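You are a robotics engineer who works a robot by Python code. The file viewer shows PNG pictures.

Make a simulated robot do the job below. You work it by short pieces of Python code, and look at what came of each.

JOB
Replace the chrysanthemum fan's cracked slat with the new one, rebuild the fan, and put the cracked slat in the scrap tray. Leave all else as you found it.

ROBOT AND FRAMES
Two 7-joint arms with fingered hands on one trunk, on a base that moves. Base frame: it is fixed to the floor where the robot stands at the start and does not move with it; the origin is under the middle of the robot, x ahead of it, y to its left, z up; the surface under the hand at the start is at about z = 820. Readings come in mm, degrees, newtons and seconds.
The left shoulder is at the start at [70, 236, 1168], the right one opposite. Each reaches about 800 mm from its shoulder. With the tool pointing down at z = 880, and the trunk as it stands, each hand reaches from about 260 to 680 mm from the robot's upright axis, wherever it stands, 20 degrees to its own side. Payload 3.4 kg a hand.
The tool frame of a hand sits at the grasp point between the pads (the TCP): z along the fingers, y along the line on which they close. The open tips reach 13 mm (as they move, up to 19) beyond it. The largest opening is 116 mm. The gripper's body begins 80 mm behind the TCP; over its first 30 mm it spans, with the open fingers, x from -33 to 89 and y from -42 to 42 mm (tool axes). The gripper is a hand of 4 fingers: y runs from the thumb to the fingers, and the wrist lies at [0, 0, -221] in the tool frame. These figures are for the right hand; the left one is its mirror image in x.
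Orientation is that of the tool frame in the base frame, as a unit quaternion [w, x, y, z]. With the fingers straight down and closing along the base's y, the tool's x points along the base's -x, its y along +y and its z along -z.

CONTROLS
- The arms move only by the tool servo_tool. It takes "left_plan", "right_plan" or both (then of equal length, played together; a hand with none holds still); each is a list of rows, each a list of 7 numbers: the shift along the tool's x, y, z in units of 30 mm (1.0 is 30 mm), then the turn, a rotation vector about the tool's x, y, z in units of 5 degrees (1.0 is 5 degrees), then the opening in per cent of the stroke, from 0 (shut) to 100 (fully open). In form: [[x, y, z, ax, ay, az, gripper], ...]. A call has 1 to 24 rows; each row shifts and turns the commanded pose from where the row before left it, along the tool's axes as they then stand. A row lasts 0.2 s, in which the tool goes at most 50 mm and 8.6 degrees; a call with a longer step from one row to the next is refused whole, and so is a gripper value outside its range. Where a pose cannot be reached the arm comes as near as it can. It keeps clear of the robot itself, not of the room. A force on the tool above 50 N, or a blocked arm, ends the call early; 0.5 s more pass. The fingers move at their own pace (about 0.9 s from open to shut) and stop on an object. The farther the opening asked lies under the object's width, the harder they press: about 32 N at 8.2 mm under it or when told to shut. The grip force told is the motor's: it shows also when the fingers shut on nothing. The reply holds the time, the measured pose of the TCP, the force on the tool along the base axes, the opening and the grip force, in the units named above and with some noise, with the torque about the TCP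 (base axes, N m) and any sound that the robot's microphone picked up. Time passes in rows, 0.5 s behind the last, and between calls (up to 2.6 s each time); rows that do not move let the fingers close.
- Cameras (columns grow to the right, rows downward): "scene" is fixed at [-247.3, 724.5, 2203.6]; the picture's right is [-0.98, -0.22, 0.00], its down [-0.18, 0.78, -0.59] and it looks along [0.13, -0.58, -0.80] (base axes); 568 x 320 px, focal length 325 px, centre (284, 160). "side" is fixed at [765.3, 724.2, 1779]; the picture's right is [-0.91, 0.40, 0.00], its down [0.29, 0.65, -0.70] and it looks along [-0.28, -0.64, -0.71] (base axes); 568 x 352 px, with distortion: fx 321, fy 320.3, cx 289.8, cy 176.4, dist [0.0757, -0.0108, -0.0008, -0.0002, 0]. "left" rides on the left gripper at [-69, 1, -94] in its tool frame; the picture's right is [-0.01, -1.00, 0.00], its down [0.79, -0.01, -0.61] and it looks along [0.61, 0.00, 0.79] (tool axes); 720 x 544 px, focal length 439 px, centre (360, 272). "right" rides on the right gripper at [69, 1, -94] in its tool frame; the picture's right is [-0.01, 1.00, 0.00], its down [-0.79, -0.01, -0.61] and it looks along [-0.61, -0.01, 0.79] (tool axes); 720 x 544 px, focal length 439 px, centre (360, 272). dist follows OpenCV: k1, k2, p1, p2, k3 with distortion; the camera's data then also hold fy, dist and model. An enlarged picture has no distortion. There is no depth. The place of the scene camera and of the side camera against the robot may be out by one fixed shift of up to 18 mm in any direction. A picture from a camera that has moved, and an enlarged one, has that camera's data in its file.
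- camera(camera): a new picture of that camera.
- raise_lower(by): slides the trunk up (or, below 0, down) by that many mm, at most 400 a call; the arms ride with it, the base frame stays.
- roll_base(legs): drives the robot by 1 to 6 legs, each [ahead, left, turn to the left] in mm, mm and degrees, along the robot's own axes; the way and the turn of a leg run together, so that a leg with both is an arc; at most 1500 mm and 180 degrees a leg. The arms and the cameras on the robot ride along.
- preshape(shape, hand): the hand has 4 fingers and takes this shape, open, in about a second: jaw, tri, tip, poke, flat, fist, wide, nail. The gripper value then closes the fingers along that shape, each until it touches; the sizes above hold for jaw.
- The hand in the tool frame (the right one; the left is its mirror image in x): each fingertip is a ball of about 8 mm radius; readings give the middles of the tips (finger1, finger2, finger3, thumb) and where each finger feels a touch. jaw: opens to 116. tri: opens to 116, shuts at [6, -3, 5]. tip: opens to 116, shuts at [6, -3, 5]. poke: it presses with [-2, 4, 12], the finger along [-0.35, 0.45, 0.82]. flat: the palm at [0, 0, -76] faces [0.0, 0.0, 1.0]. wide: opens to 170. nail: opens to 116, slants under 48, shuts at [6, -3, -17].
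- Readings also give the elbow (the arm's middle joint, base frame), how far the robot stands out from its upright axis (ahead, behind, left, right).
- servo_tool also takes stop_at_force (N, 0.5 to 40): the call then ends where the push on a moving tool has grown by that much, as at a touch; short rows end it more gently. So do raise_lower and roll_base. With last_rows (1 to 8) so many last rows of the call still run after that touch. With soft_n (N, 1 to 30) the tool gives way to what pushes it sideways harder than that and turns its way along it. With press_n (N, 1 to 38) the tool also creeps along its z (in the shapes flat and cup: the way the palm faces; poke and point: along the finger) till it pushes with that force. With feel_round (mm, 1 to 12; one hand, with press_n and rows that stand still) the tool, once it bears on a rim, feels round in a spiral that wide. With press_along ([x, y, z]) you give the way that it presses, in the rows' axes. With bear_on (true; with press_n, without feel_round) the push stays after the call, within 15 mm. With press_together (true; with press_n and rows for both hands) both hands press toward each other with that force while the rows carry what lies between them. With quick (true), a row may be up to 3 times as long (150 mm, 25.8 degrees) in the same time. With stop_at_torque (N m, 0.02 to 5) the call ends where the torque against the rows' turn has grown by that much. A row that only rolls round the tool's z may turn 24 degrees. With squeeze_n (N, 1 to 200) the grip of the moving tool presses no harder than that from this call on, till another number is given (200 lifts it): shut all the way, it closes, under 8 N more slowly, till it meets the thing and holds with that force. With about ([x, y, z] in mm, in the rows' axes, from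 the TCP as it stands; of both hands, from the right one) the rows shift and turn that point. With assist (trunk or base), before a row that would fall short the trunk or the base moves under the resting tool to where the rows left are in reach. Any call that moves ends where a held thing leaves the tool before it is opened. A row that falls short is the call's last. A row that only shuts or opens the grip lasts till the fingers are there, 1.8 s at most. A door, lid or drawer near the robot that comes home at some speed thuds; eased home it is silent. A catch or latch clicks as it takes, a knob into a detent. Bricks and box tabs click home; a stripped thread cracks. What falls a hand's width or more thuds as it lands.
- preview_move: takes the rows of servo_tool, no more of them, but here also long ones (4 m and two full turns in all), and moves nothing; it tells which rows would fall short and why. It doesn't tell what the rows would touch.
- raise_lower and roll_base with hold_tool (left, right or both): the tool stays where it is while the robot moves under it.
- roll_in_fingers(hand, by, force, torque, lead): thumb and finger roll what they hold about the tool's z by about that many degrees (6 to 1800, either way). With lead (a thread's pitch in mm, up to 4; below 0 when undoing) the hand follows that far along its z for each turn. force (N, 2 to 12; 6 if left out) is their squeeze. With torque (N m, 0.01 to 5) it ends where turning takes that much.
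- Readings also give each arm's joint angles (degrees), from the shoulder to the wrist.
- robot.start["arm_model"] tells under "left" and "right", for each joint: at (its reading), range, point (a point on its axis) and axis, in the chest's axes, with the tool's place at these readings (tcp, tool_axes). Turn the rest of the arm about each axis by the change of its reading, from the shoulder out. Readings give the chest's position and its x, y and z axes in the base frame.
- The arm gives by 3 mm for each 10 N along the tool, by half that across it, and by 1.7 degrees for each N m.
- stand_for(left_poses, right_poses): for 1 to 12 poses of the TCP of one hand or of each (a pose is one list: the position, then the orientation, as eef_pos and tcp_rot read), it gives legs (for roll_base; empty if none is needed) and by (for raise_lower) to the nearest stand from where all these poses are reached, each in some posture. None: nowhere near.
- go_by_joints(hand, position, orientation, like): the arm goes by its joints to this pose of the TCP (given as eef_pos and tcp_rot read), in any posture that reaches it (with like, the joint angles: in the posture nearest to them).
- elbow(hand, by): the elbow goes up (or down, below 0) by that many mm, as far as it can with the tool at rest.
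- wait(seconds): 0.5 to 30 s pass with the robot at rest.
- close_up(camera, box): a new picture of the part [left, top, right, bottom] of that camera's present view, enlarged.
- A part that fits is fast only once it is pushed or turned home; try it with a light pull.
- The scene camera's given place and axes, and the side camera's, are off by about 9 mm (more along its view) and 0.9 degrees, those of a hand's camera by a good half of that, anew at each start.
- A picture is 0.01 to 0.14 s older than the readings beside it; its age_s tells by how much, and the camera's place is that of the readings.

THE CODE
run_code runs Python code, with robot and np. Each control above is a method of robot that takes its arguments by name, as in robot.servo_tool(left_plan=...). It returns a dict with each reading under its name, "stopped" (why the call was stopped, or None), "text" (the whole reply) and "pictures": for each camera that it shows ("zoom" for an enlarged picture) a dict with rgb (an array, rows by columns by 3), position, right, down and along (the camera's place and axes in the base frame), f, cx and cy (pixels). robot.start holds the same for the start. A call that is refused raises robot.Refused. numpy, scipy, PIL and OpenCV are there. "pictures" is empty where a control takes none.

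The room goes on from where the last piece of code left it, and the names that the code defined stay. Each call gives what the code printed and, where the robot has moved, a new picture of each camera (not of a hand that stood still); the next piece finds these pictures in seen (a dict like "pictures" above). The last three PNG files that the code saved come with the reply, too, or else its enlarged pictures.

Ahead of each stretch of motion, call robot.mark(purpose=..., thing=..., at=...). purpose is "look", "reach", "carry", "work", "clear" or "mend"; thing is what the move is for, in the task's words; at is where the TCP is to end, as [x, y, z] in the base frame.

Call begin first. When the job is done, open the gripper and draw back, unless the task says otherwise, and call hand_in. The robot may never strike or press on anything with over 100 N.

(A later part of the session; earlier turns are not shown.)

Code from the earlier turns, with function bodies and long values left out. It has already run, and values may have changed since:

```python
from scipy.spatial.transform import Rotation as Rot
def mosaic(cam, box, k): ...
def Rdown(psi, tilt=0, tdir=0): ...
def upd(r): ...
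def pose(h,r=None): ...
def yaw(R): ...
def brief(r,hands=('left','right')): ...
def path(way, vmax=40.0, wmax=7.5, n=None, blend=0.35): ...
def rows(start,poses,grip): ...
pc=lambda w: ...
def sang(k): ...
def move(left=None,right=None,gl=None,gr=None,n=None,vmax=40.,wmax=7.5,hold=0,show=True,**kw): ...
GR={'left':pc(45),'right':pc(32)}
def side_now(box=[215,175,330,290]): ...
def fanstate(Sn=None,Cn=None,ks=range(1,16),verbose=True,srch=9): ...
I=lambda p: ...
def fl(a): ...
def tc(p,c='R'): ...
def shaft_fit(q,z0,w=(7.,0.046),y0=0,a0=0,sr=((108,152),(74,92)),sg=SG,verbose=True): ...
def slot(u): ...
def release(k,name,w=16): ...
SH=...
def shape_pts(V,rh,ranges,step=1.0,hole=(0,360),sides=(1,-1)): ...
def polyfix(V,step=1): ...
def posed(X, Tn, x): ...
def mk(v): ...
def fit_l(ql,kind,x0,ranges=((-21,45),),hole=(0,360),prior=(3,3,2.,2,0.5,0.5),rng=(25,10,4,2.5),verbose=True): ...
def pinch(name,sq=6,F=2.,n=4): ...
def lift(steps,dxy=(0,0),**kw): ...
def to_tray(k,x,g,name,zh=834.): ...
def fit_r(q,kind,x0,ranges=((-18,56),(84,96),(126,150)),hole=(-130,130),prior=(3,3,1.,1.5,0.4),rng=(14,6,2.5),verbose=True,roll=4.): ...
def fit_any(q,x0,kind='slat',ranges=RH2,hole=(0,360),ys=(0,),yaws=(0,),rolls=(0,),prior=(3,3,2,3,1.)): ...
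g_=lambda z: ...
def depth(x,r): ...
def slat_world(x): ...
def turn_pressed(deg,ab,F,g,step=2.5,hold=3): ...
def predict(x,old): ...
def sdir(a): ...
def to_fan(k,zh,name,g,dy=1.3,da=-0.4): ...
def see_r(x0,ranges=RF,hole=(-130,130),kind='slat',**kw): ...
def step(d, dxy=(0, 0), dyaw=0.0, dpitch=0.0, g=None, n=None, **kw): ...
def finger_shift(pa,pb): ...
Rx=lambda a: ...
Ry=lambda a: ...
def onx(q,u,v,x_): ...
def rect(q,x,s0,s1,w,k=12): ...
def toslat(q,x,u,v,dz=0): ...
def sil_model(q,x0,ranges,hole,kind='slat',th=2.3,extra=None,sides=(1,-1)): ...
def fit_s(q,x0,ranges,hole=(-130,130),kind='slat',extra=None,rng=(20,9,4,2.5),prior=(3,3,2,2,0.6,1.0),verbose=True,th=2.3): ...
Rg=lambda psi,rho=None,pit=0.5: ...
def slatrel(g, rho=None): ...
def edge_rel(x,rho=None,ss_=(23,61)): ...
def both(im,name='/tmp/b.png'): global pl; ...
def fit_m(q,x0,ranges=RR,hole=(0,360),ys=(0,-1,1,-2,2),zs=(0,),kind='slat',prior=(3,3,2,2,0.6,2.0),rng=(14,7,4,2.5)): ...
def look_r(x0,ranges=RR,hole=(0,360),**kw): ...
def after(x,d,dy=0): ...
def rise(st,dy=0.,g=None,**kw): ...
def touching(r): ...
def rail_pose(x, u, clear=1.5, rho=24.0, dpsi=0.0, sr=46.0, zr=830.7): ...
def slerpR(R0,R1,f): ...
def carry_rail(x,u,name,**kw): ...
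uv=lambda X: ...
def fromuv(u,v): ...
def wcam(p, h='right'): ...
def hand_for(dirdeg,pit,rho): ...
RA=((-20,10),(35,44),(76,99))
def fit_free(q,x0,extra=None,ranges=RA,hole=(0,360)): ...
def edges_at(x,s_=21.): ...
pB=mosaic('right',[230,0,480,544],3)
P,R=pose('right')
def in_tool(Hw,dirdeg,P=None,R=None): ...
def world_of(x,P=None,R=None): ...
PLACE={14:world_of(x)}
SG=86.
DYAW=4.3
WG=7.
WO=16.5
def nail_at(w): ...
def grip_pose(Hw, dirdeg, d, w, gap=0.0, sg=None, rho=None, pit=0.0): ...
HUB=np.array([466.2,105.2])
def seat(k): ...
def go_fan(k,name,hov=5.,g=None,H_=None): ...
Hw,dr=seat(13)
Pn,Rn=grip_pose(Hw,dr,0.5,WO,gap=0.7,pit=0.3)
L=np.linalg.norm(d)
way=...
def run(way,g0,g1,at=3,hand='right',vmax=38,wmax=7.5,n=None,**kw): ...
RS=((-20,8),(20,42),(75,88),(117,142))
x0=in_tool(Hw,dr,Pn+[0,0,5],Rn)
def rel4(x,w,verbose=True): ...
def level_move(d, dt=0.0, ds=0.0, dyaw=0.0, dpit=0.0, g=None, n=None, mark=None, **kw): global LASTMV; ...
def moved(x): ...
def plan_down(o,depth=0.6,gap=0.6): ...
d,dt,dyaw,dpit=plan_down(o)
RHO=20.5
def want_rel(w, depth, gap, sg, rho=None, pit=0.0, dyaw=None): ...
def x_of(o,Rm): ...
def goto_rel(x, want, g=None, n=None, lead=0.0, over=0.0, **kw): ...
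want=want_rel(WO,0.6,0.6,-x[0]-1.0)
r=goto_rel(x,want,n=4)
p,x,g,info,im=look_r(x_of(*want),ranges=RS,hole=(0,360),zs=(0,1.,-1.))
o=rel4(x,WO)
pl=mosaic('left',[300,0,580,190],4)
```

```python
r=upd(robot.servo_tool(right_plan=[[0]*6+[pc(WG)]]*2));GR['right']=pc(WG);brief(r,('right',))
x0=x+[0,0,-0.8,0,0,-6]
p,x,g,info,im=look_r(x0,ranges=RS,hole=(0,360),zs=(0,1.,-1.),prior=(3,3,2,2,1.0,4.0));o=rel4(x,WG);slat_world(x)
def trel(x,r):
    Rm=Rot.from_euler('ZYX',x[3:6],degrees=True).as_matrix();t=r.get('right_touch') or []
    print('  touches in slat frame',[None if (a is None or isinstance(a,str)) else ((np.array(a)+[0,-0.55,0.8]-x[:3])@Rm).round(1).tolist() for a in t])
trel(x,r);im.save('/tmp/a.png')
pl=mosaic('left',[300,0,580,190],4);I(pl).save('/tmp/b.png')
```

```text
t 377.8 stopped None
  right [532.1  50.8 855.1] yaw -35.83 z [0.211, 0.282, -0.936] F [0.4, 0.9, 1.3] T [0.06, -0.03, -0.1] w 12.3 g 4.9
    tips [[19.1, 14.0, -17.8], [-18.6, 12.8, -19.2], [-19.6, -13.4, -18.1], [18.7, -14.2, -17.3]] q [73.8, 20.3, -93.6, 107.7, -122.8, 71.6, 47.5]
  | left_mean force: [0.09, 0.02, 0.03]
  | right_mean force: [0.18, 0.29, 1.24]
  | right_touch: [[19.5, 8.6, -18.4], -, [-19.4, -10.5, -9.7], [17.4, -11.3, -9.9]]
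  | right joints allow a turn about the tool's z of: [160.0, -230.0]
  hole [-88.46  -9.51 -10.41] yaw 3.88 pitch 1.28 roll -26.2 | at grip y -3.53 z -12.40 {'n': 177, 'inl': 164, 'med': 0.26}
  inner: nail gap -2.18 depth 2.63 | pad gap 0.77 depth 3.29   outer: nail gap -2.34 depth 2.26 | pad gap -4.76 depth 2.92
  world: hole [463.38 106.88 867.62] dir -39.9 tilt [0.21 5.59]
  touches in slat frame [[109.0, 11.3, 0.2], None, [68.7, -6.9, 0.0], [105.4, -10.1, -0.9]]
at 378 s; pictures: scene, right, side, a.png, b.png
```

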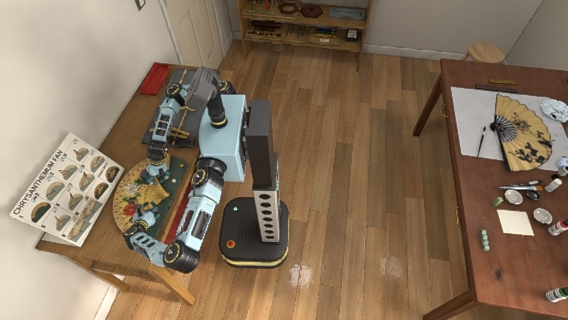

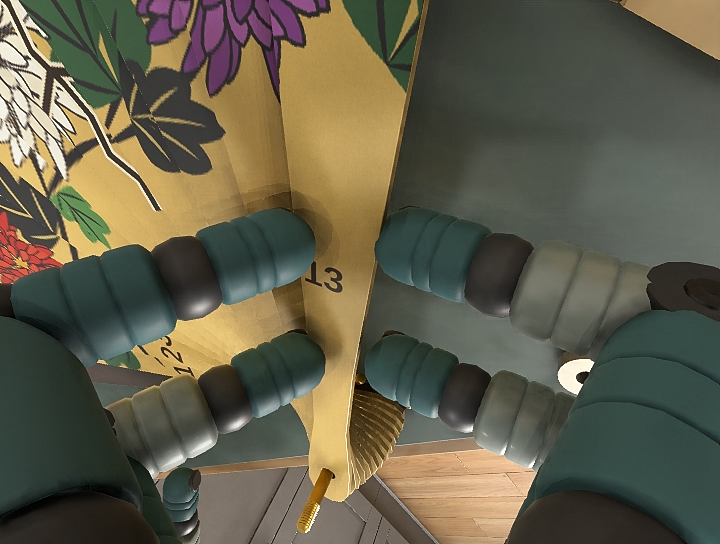

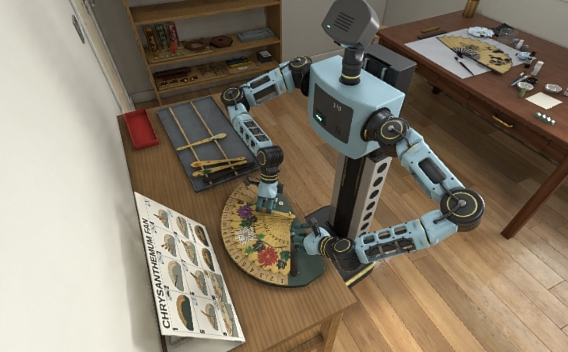

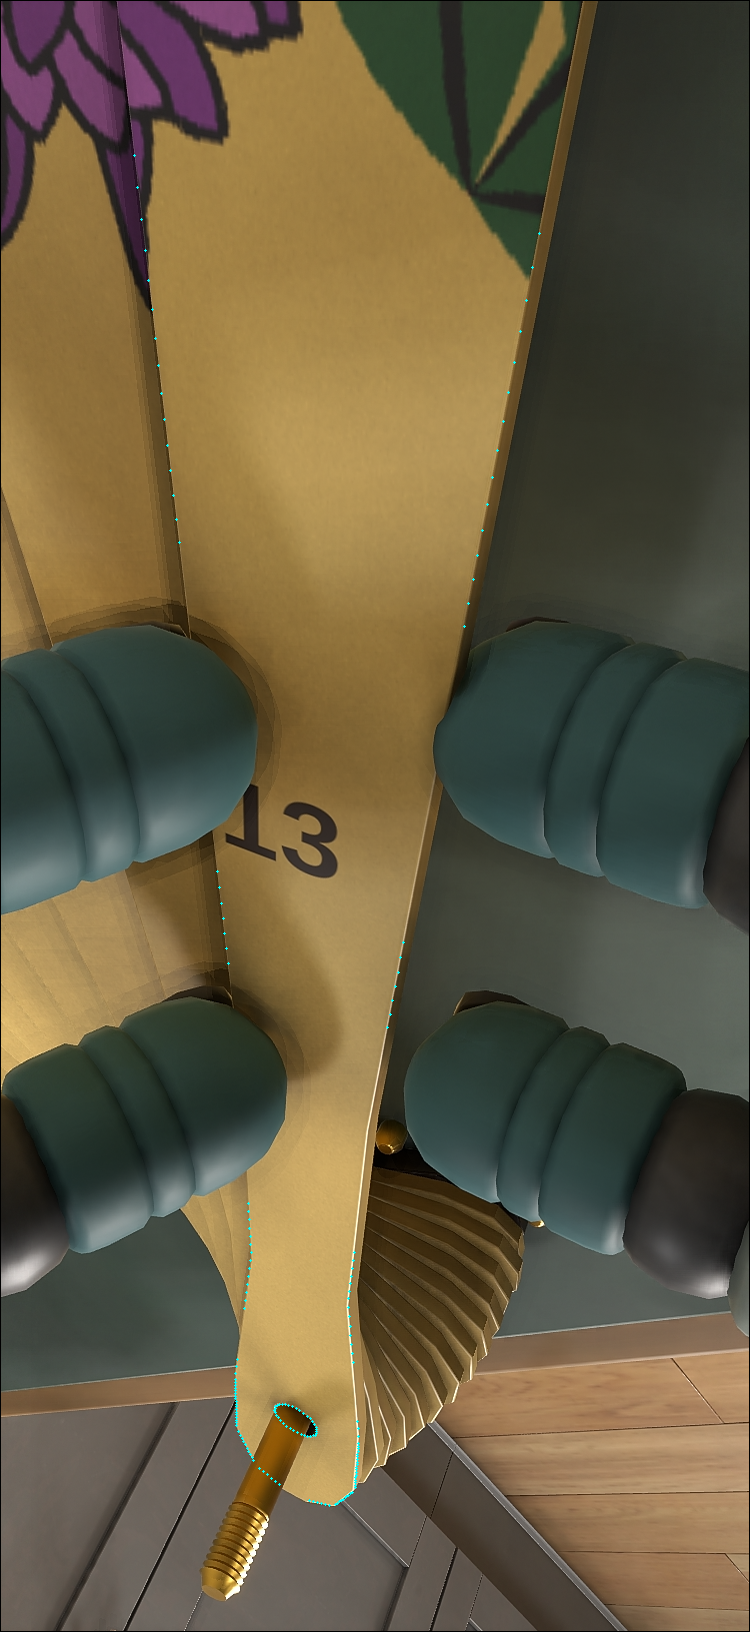

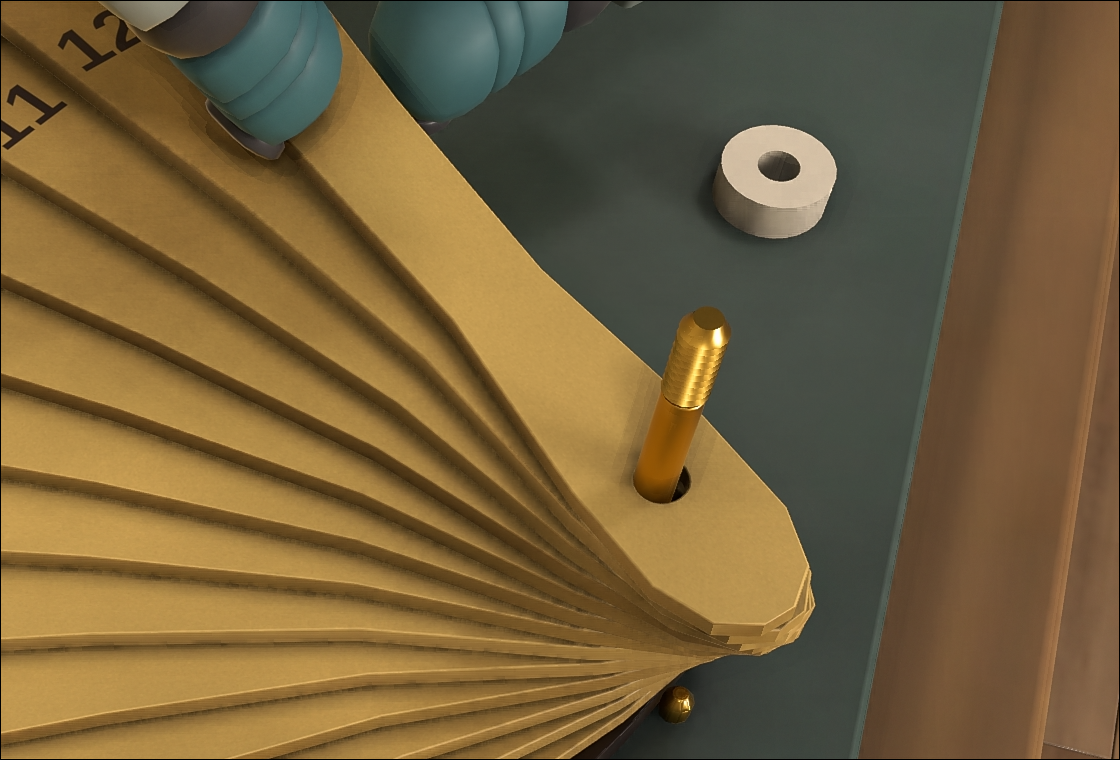

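```python
def balls(p):
    # inner edge (column) and top edge (row) of each fingertip in the right camera's strip picture
    a=np.asarray(p['rgb']).astype(int);m=((a[...,2]-a[...,0])>4)&((a[...,1]-a[...,0])>8)
    return m
P,R=pose('right')
robot.mark(purpose='reach',thing='slat 13',at=(P-[0,0,2]).tolist())
r=level_move(2.2,n=2);brief(r,('right',))
p,x,g,info,im=look_r(x+[0,-0.3,-1.2,0,0,2],ranges=RS,hole=(0,360),zs=(0,1.,-1.),prior=(3,3,2,2,1.0,4.0));o=rel4(x,12);slat_world(x)
trel(x,r);im.save('/tmp/a.png')
pl=mosaic('left',[300,0,580,190],4);I(pl).save('/tmp/b.png')
```

```text
t 378.4 stopped None
  right [533.8  50.9 856.7] yaw -35.83 z [0.211, 0.283, -0.935] F [2.7, 2.9, 7.0] T [0.04, 0.04, -0.09] w 9.5 g 4.4
    tips [[18.9, 10.7, -18.6], [-18.9, 10.4, -20.5], [-18.7, -12.2, -19.9], [19.2, -11.8, -18.9]] q [73.7, 20.3, -93.6, 107.7, -122.9, 71.5, 47.5]
  | right_touch: [[19.1, 6.7, -22.6], [-17.6, 2.5, -20.9], [-19.4, -8.3, -13.3], [17.7, -7.4, -13.6]]
  | right joints allow a turn about the tool's z of: [160.0, -230.0]
  hole [-89.96 -10.01 -11.38] yaw 4.53 pitch 1.61 roll -35.4 | at grip y -2.91 z -13.91 {'n': 153, 'inl': 97, 'med': 0.69}
  inner: nail gap 1.25 depth 1.18 | pad gap 0.75 depth 8.21   outer: nail gap 1.47 depth 0.31 | pad gap -5.16 depth 7.34
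  world: hole [463.92 107.94 870.35] dir -40.6 tilt [ 0.24 14.74]
  touches in slat frame [[110.2, 10.4, -1.6], [73.3, 8.9, -1.8], [70.4, -4.1, -1.9], [107.5, -6.2, -2.4]]
at 378 s; pictures: scene, right, side, a.png, b.png
```

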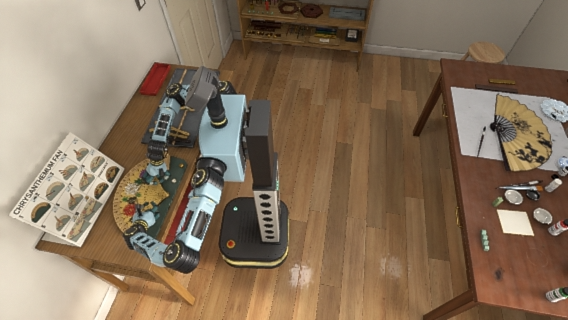

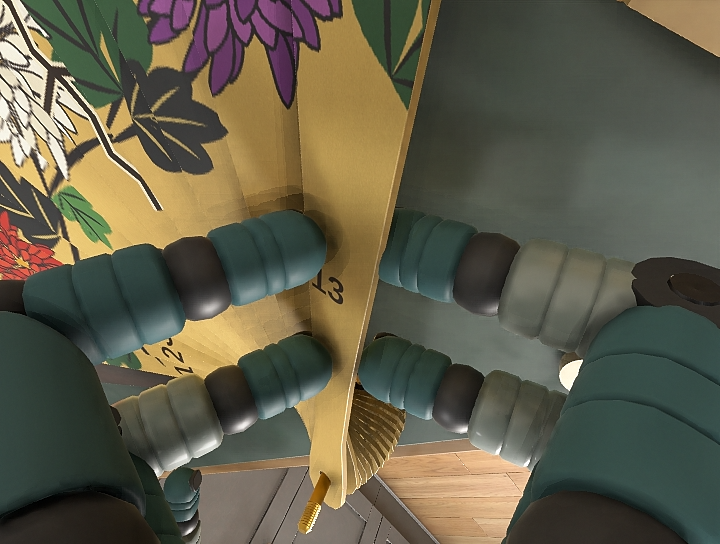

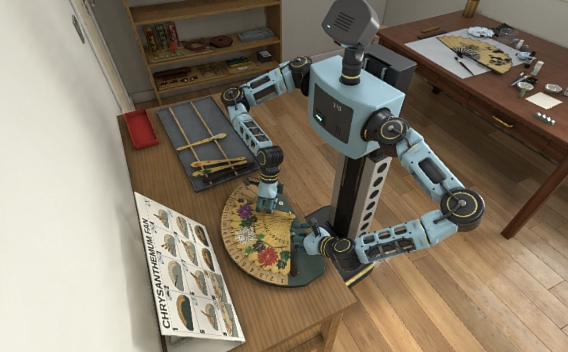

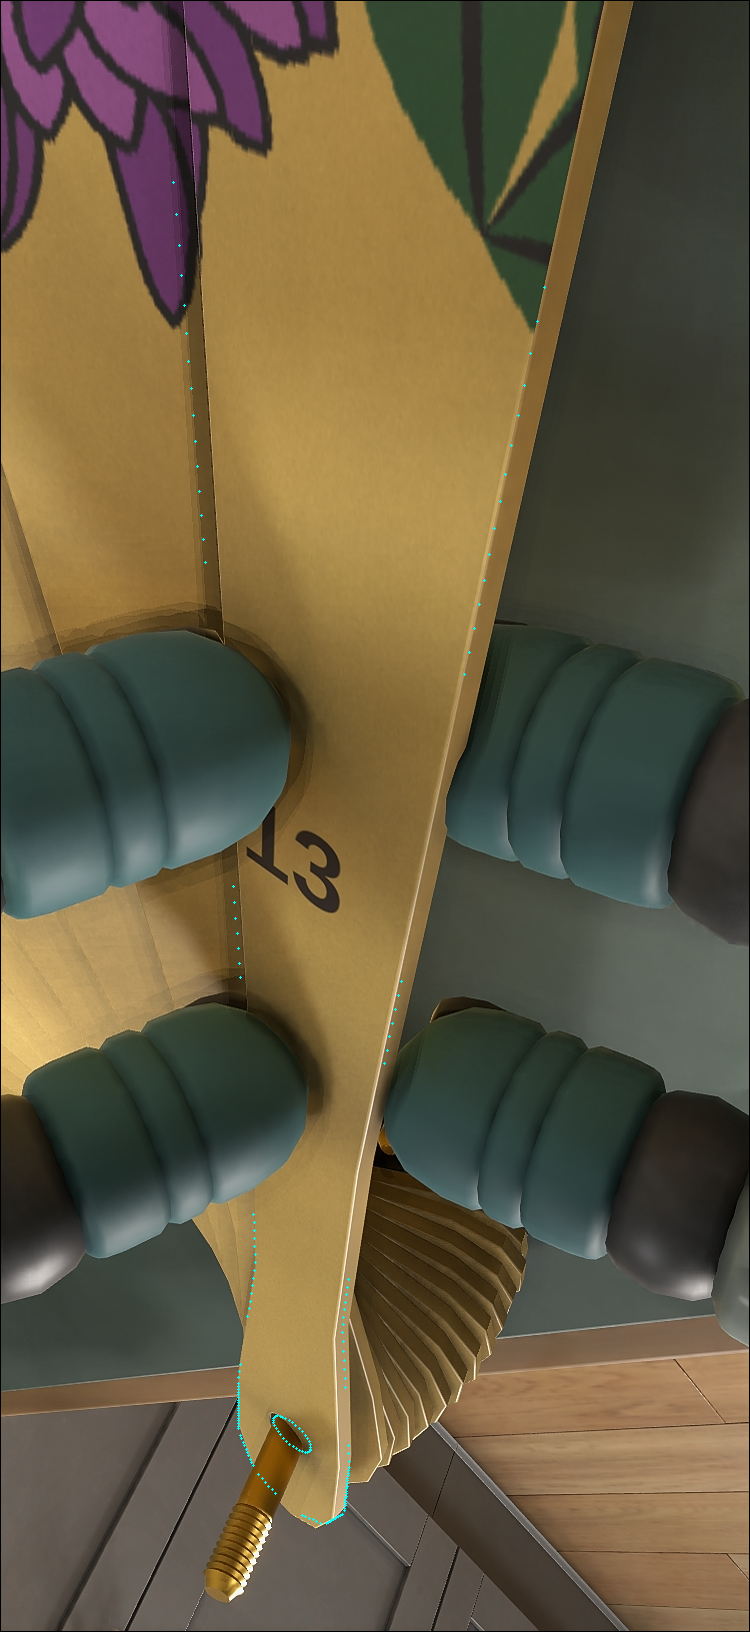

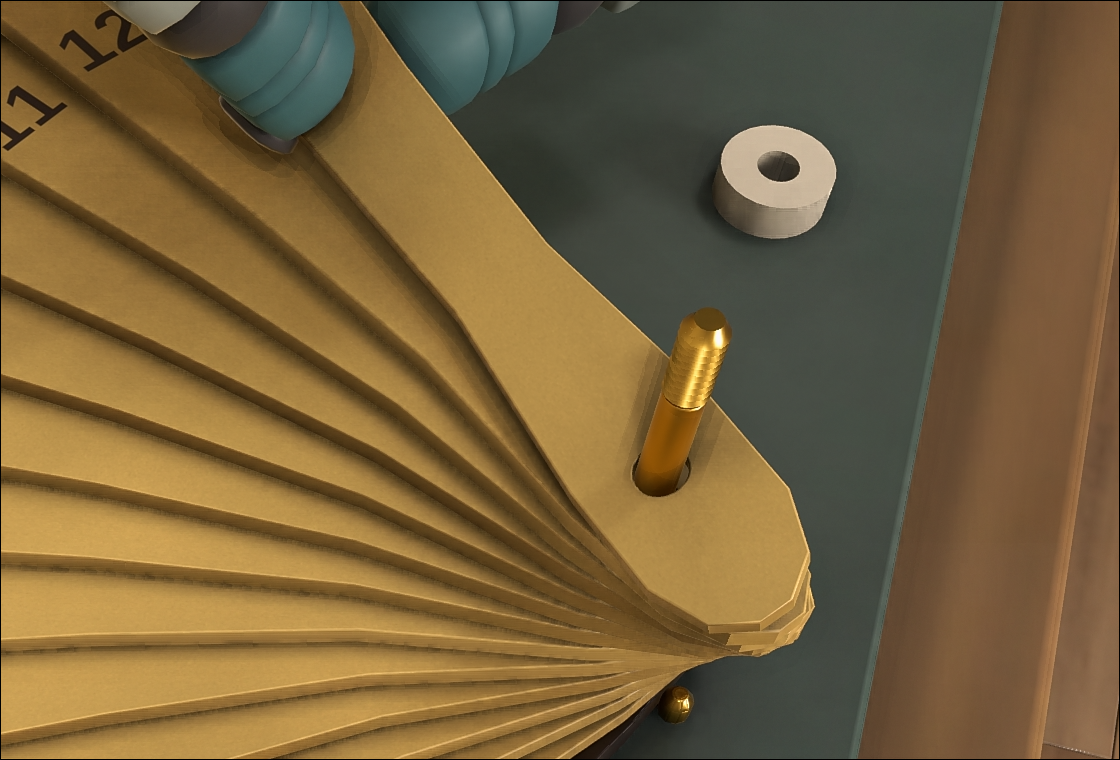

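```python
P,R=pose('right')
robot.mark(purpose='mend',thing='slat 13: let it lie back after it rolled in the grip',at=(P+[0,0,1]).tolist())
RHO=18.5
up=R.T@np.array([0,0,1.]);N=nail_at(WO);Rt=Rx(-2.0);Pt=N-Rt@N+up*2.7
r=upd(robot.servo_tool(right_plan=[[0]*6+[pc(WO)]]+rows((np.zeros(3),np.eye(3)),[(Pt*0.6,slerpR(np.eye(3),Rt,0.6)),(Pt,Rt)],np.full(2,pc(WO))),squeeze_n=2.5));GR['right']=pc(WO);brief(r,('right',))
want=want_rel(WO,0.2,1.0,88.)
p,x,g,info,im=look_r(x_of(*want),ranges=RS,hole=(0,360),zs=(0,1.,-1.),prior=(3,3,2,2,1.0,4.0));o=rel4(x,WO);slat_world(x)
im.save('/tmp/a.png')
pl=mosaic('left',[300,0,580,190],4);I(pl).save('/tmp/b.png')
out,Sn,Cn=fanstate(ks=range(2,14));I(Sn).save('/tmp/c.png')
```

```text
t 380.7 stopped None
  right [532.   49.3 855.7] yaw -35.81 z [0.191, 0.252, -0.949] F [-0.6, -0.2, -0.5] T [0.01, 0.0, 0.02] w 16.3 g 0.0
    tips [[19.3, 15.3, -17.5], [-18.1, 14.8, -17.9], [-19.3, -16.1, -17.6], [19.0, -15.5, -18.3]] q [74.3, 19.3, -93.3, 106.2, -120.3, 73.3, 46.3]
  | right joints allow a turn about the tool's z of: [160.0, -230.0]
  hole [-88.67 -10.46  -8.38] yaw 4.40 pitch 1.35 roll -18.4 | at grip y -3.67 z -10.47 {'n': 177, 'inl': 172, 'med': 0.27}
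  inner: nail gap 1.00 depth 0.09 | pad gap 6.38 depth 0.83   outer: nail gap 1.20 depth 0.02 | pad gap 0.49 depth 0.76
  world: hole [464.28 107.14 866.23] dir -40.4 tilt [0.36 0.02]
2 s87:(-1.3,0.4,0.4)
3 s158:(-1.1,0.4,-0.0)
4 s158:(-1.2,0.3,0.0) s168:(-1.1,0.4,0.1) s178:(-1.2,0.4,0.1) s188:(-1.2,0.4,-0.0)
5 s87:(-1.2,0.7,0.2) s158:(-1.3,1.3,0.2) s168:(-1.3,1.2,-0.0) s178:(-1.3,1.5,-0.0)
6 s87:(-1.4,0.3,0.2) s168:(-1.3,0.6,0.1) s178:(-1.3,0.5,0.1) s188:(-1.3,0.5,-0.1)
7 s86:(-1.4,0.2,0.1) s168:(-1.5,0.6,0.1) s178:(-1.4,0.7,0.1) s188:(-1.4,0.7,0.1)
8 s86:(-1.6,0.6,0.1) s168:(-1.6,1.3,-0.0) s178:(-1.6,1.3,-0.0) s187:(-1.5,1.4,0.0)
9 s86:(-1.5,0.7,0.0) s167:(-1.5,1.4,0.1) s177:(-1.5,1.5,0.1) s187:(-1.6,1.7,0.1)
10 s86:(-1.5,0.6,-0.1) s147:(-1.5,1.3,0.0) s167:(-1.5,1.6,0.1) s177:(-1.7,1.6,0.1)
11 s168:(-1.3,1.0,0.2) s178:(-1.4,0.9,0.2)
12 s178:(-1.2,0.2,0.2) s188:(-1.3,0.4,0.3)
13
at 381 s; pictures: scene, right, side, a.png, b.png, c.png
```

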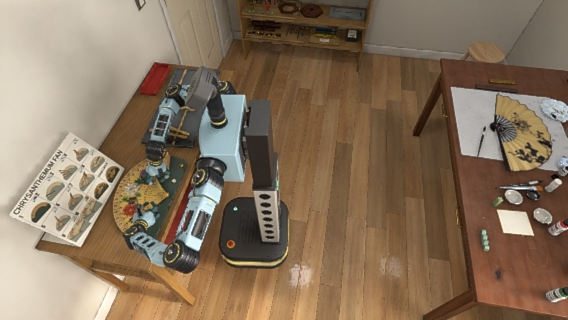

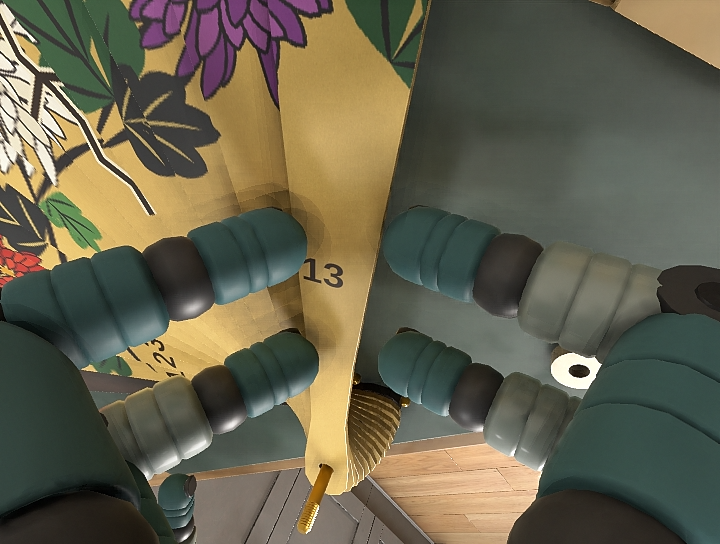

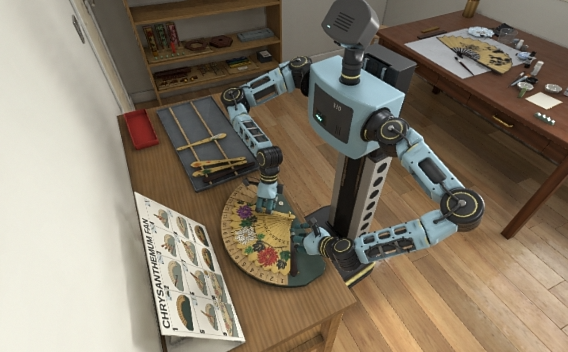

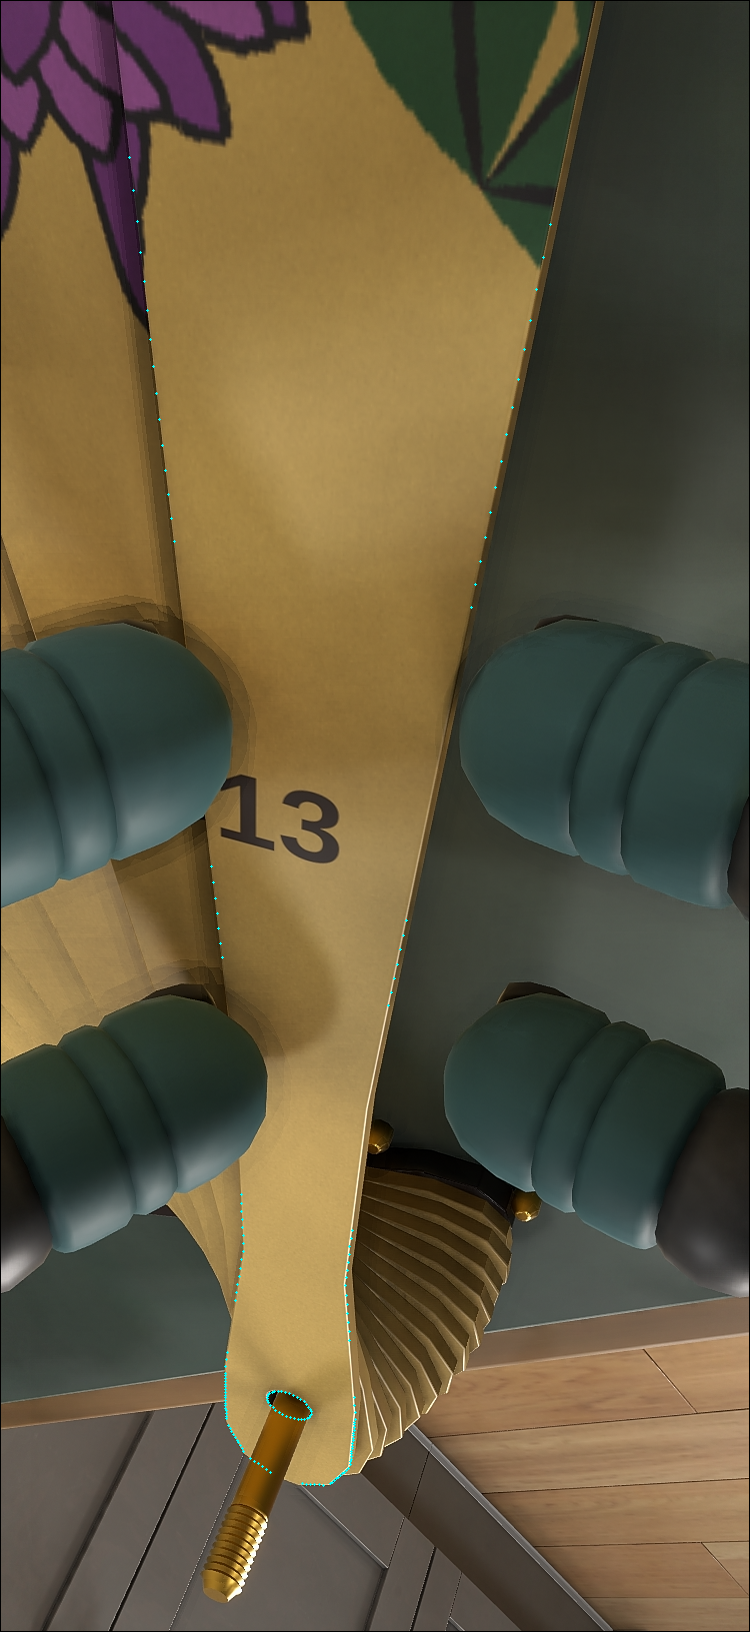

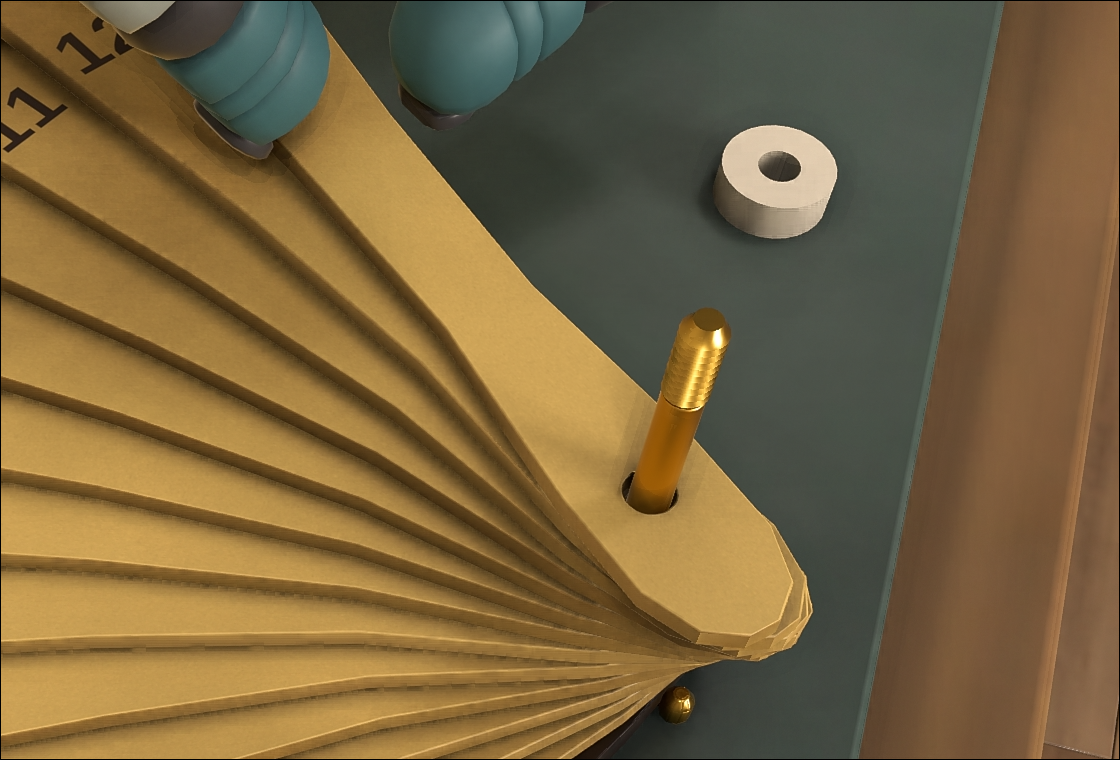

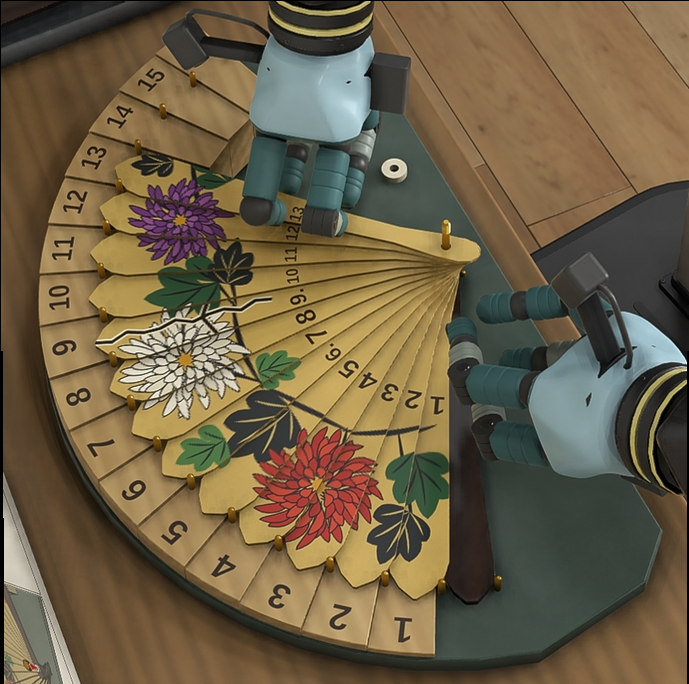

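```python
P,R=pose('right')
robot.mark(purpose='reach',thing='slat 13',at=P.tolist())
WG=11.8
dn=R.T@np.array([0,0,-1.])
r=upd(robot.servo_tool(right_plan=[fl(np.r_[dn*0.6/30,0,0,0,pc(WG)])]+[[0]*6+[pc(WG)]]*2));GR['right']=pc(WG);brief(r,('right',))
p,x,g,info,im=look_r(x+[0,0,-1.2,0,0,-3],ranges=RS,hole=(0,360),zs=(0,1.,-1.),prior=(3,3,2,2,1.0,4.0));o=rel4(x,WG);slat_world(x)
trel(x,r);im.save('/tmp/a.png')
pl=mosaic('left',[300,0,580,190],4);I(pl).save('/tmp/b.png')
```

```text
t 381.9 stopped None
  right [532.   49.1 855.6] yaw -35.80 z [0.188, 0.255, -0.949] F [0.5, 0.3, 0.8] T [0.03, 0.02, -0.06] w 13.2 g 2.1
    tips [[19.3, 14.1, -18.3], [-18.9, 13.4, -18.5], [-19.5, -14.9, -18.2], [19.1, -15.2, -17.9]] q [74.2, 19.3, -93.2, 106.2, -120.3, 73.3, 46.3]
  | left_mean force: [-0.31, 0.12, -0.32]
  | right_mean force: [0.31, 0.59, 0.74]
  | right_touch: [[20.2, 7.2, -15.8], -, [-17.8, -11.8, -9.0], [16.9, -11.9, -8.0]]
  | right joints allow a turn about the tool's z of: [160.0, -230.0]
  hole [-88.83  -9.73  -9.48] yaw 4.04 pitch 0.94 roll -18.4 | at grip y -3.47 z -10.93 {'n': 176, 'inl': 168, 'med': 0.26}
  inner: nail gap -0.76 depth 1.30 | pad gap 3.71 depth 0.54   outer: nail gap -0.87 depth 1.05 | pad gap -1.87 depth 0.28
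  world: hole [463.56 106.14 867.35] dir -39.9 tilt [-0.18 -0.03]
  touches in slat frame [[110.0, 9.4, -0.8], None, [70.6, -8.0, -0.1], [105.2, -10.9, 0.6]]
at 382 s; pictures: scene, right, side, a.png, b.png
```

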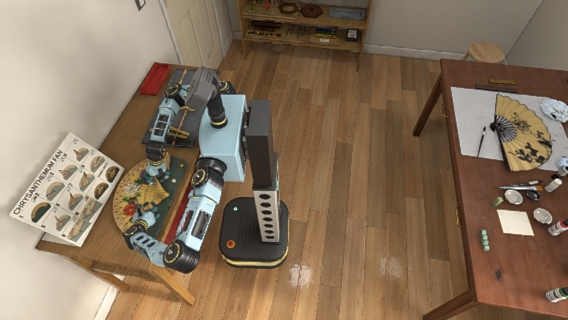

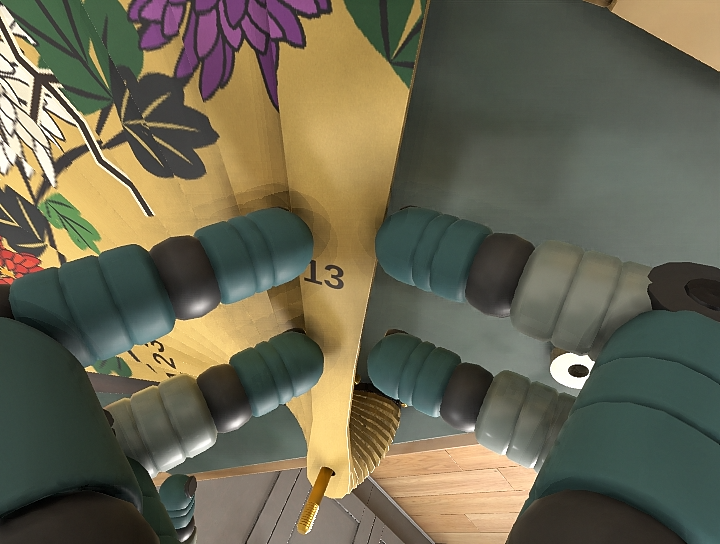

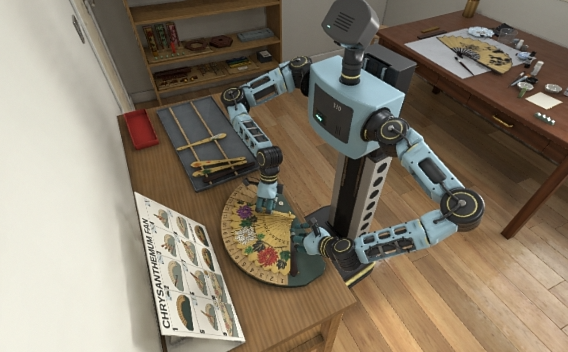

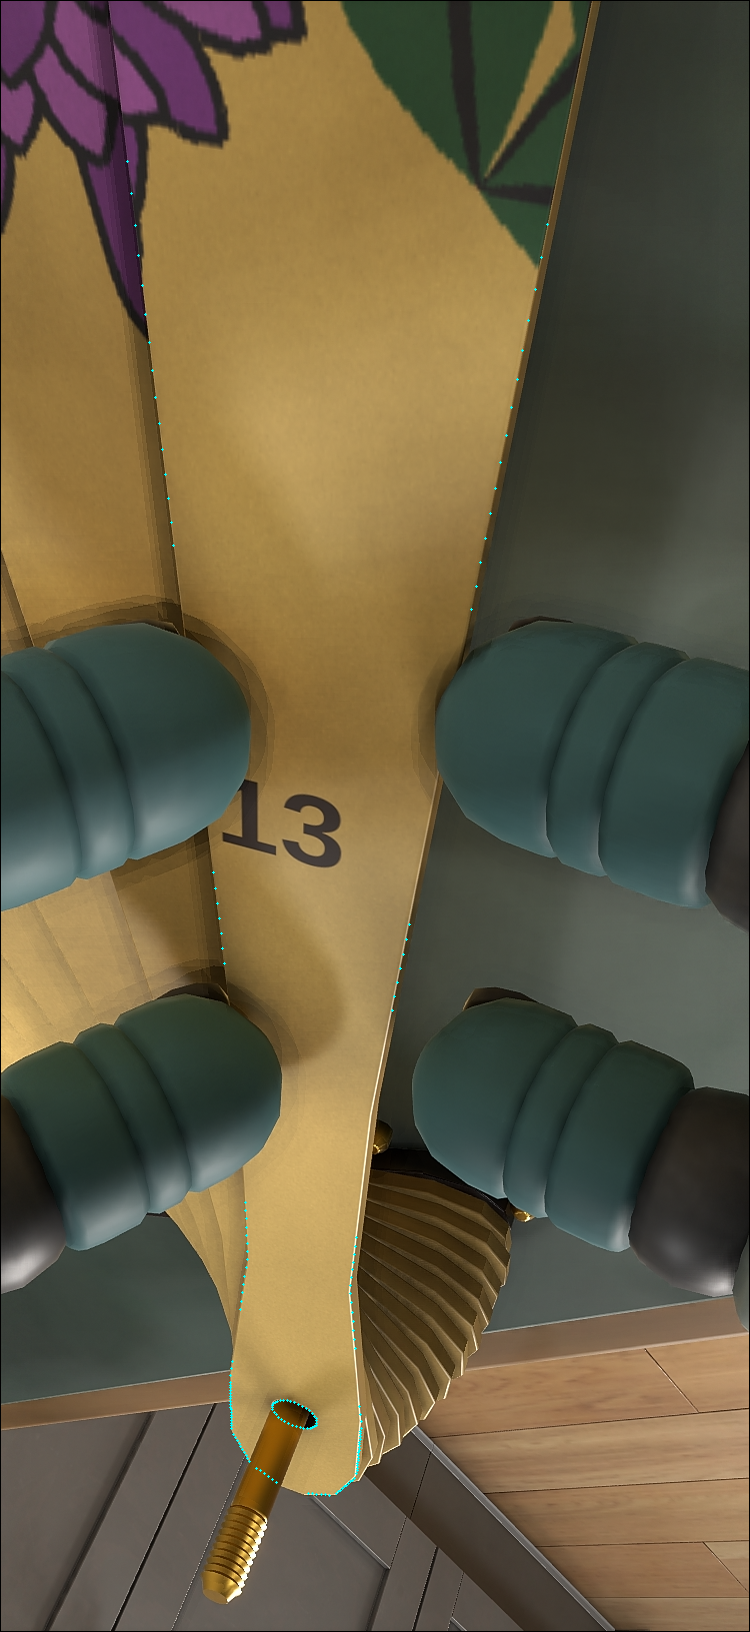

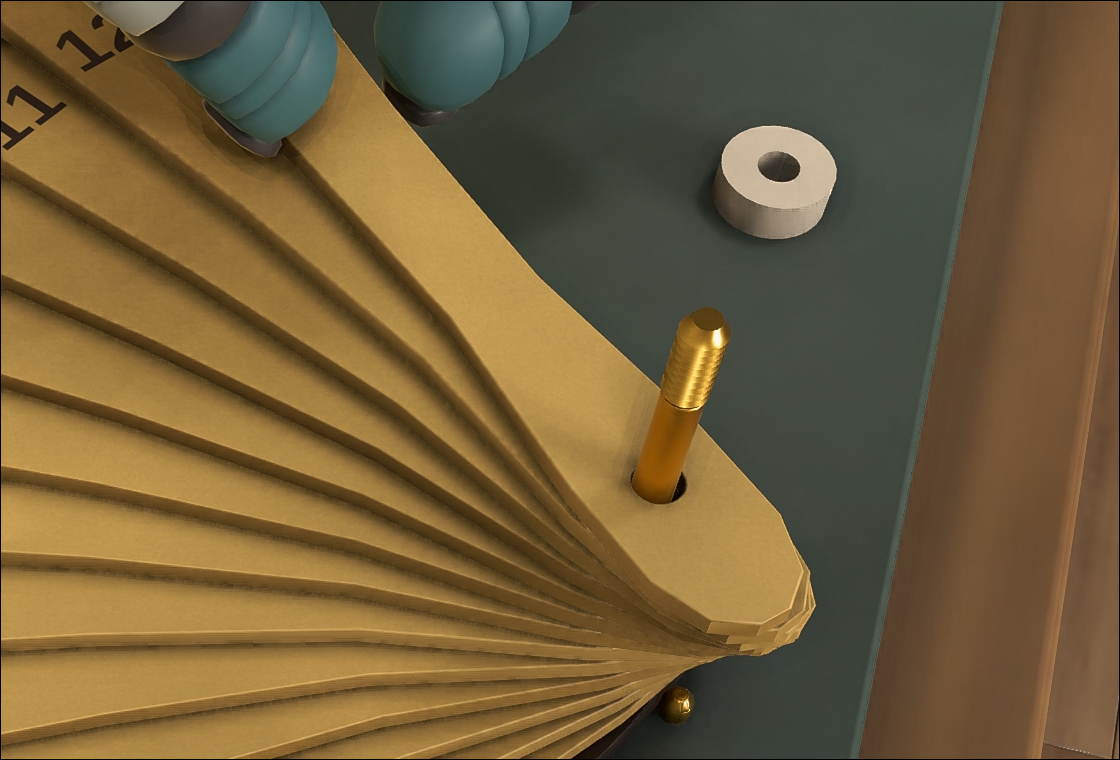

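```python
def swing_poses(x,steps):
    # steps: (pitch up about the tail, turn about the post (to the left), lift); poses in the present tool frame
    P,R=pose('right');up=R.T@np.array([0,0,1.]);Rm=Rot.from_euler('ZYX',x[3:6],degrees=True).as_matrix()
    ex=Rm[:,0]-up*(Rm[:,0]@up);ex/=np.linalg.norm(ex);ey=np.cross(-up,ex)
    C=np.array([69,1,-94.]);Hh=C+(x[:3]-C)*0.992;T0=Hh-20*ex-2.3*up;out=[]
    for pit,tu,li in steps:
        A=Rot.from_rotvec(ey*np.radians(pit)).as_matrix();B=Rot.from_rotvec(up*np.radians(tu)).as_matrix()
        P1=T0-A@T0+up*li;out.append((Hh+B@(P1-Hh),B@A))
    return out
def play(ps,start=None,g=None,**kw):
    g=GR['right'] if g is None else g;gs=np.full(len(ps),g) if np.isscalar(g) else np.array(g)
    r=upd(robot.servo_tool(right_plan=rows(start or (np.zeros(3),np.eye(3)),ps,gs),**kw));GR['right']=float(gs[-1]);return r
TURN=-25.5-0.2
st1=[(0.8,0,0.4),(2.4,0,1.0),(4.4,0,1.5),(6.0,0,1.5),(6.6,0,1.5)]
f=np.cumsum([0.5,1,1.2,1.2,1.2,1,0.5]);f/=f[-1]
st2=[(6.6,TURN*a,1.5) for a in f]+[(5.2,TURN,1.0),(3.6,TURN,0.5),(2.5,TURN,0.2),(2.2,TURN,0.)]
ps=swing_poses(x,st1+st2);P,R=pose('right');xs=x.copy();base=(P,R)
print(P+R@ps[4][0],P+R@ps[-1][0])
robot.mark(purpose='carry',thing='slat 13: swing it on the post to a free step',at=(P+R@ps[-1][0]).tolist())
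r=play(ps[:5]);brief(r,('right',))
p,x,g,info,im=look_r(x,ranges=RS,hole=(0,360),zs=(0,1.,-1.),prior=(3,3,2,2,2.0,4.0));o=rel4(x,WG);slat_world(x);trel(x,r)
ok=r['stopped'] is None and 0 in touching(r) and 3 in touching(r) and abs(x[4]-xs[4])<1.2 and o[1,1]>0.2
print('ok',ok)
if ok:
    r=play(ps[5:],start=ps[4]);brief(r,('right',))
    p,x,g,info,im=look_r(x,ranges=RS,hole=(0,360),zs=(0,1.,-1.),prior=(3,3,2,2,2.0,4.0));o=rel4(x,WG);slat_world(x);trel(x,r)
im.save('/tmp/a.png')
pl=mosaic('left',[300,0,580,190],4);I(pl).save('/tmp/b.png');I(side_now()).save('/tmp/c.png')
```

```text
[532.34  48.82 869.56] [501.13  25.05 859.75]
t 383.3 stopped None
  right [533.   48.8 868.4] yaw -35.83 z [0.277, 0.188, -0.942] F [0.4, 0.8, 0.0] T [0.0, 0.01, -0.05] w 13.0 g 2.3
    tips [[19.3, 14.1, -18.3], [-18.9, 13.4, -18.5], [-18.6, -13.2, -18.5], [19.1, -15.2, -17.9]] q [77.1, 15.9, -94.6, 107.1, -122.8, 79.1, 49.4]
  | right_touch: [[19.8, 7.6, -15.6], -, [-22.0, -11.3, -9.3], [16.9, -12.1, -9.0]]
  | right joints allow a turn about the tool's z of: [150.0, -230.0]
  hole [-88.47  -9.34  -8.32] yaw 3.94 pitch 1.62 roll -17.7 | at grip y -3.26 z -10.83 {'n': 178, 'inl': 167, 'med': 0.26}
  inner: nail gap -0.61 depth 0.99 | pad gap 3.60 depth -0.06   outer: nail gap -0.64 depth 1.22 | pad gap -2.06 depth 0.17
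  world: hole [464.39 106.04 868.44] dir -40.1 tilt [ 7.24 -1.08]
  touches in slat frame [[109.3, 9.5, -0.5], None, [66.1, -7.3, -0.5], [104.8, -11.0, -0.3]]
ok True
t 385.9 stopped None
  right [501.2  26.8 860.2] yaw -61.31 z [0.3, 0.114, -0.947] F [-0.2, -0.2, 1.7] T [0.02, 0.0, -0.1] w 13.0 g 2.7
    tips [[19.3, 14.1, -18.3], [-18.9, 13.4, -18.5], [-19.0, -15.2, -18.1], [19.4, -13.5, -17.9]] q [72.2, 16.4, -93.6, 113.4, -128.0, 88.1, 79.3]
  | right_touch: [[19.1, 7.2, -14.8], -, [-22.3, -12.1, -9.0], [17.1, -12.0, -10.6]]
  | right joints allow a turn about the tool's z of: [120.0, -270.0]
  hole [-88.1  -10.34  -9.93] yaw 4.52 pitch 1.08 roll -20.1 | at grip y -3.40 z -11.59 {'n': 175, 'inl': 153, 'med': 0.37}
  inner: nail gap -0.54 depth 1.71 | pad gap 3.58 depth 1.71   outer: nail gap -0.32 depth 1.35 | pad gap -2.32 depth 1.35
  world: hole [464.49 107.7  868.79] dir -65.9 tilt [2.25 1.36]
  touches in slat frame [[108.3, 8.7, 1.0], None, [65.4, -8.1, 0.2], [104.7, -10.6, -1.6]]
at 386 s; pictures: scene, right, side, a.png, b.png, c.png
```

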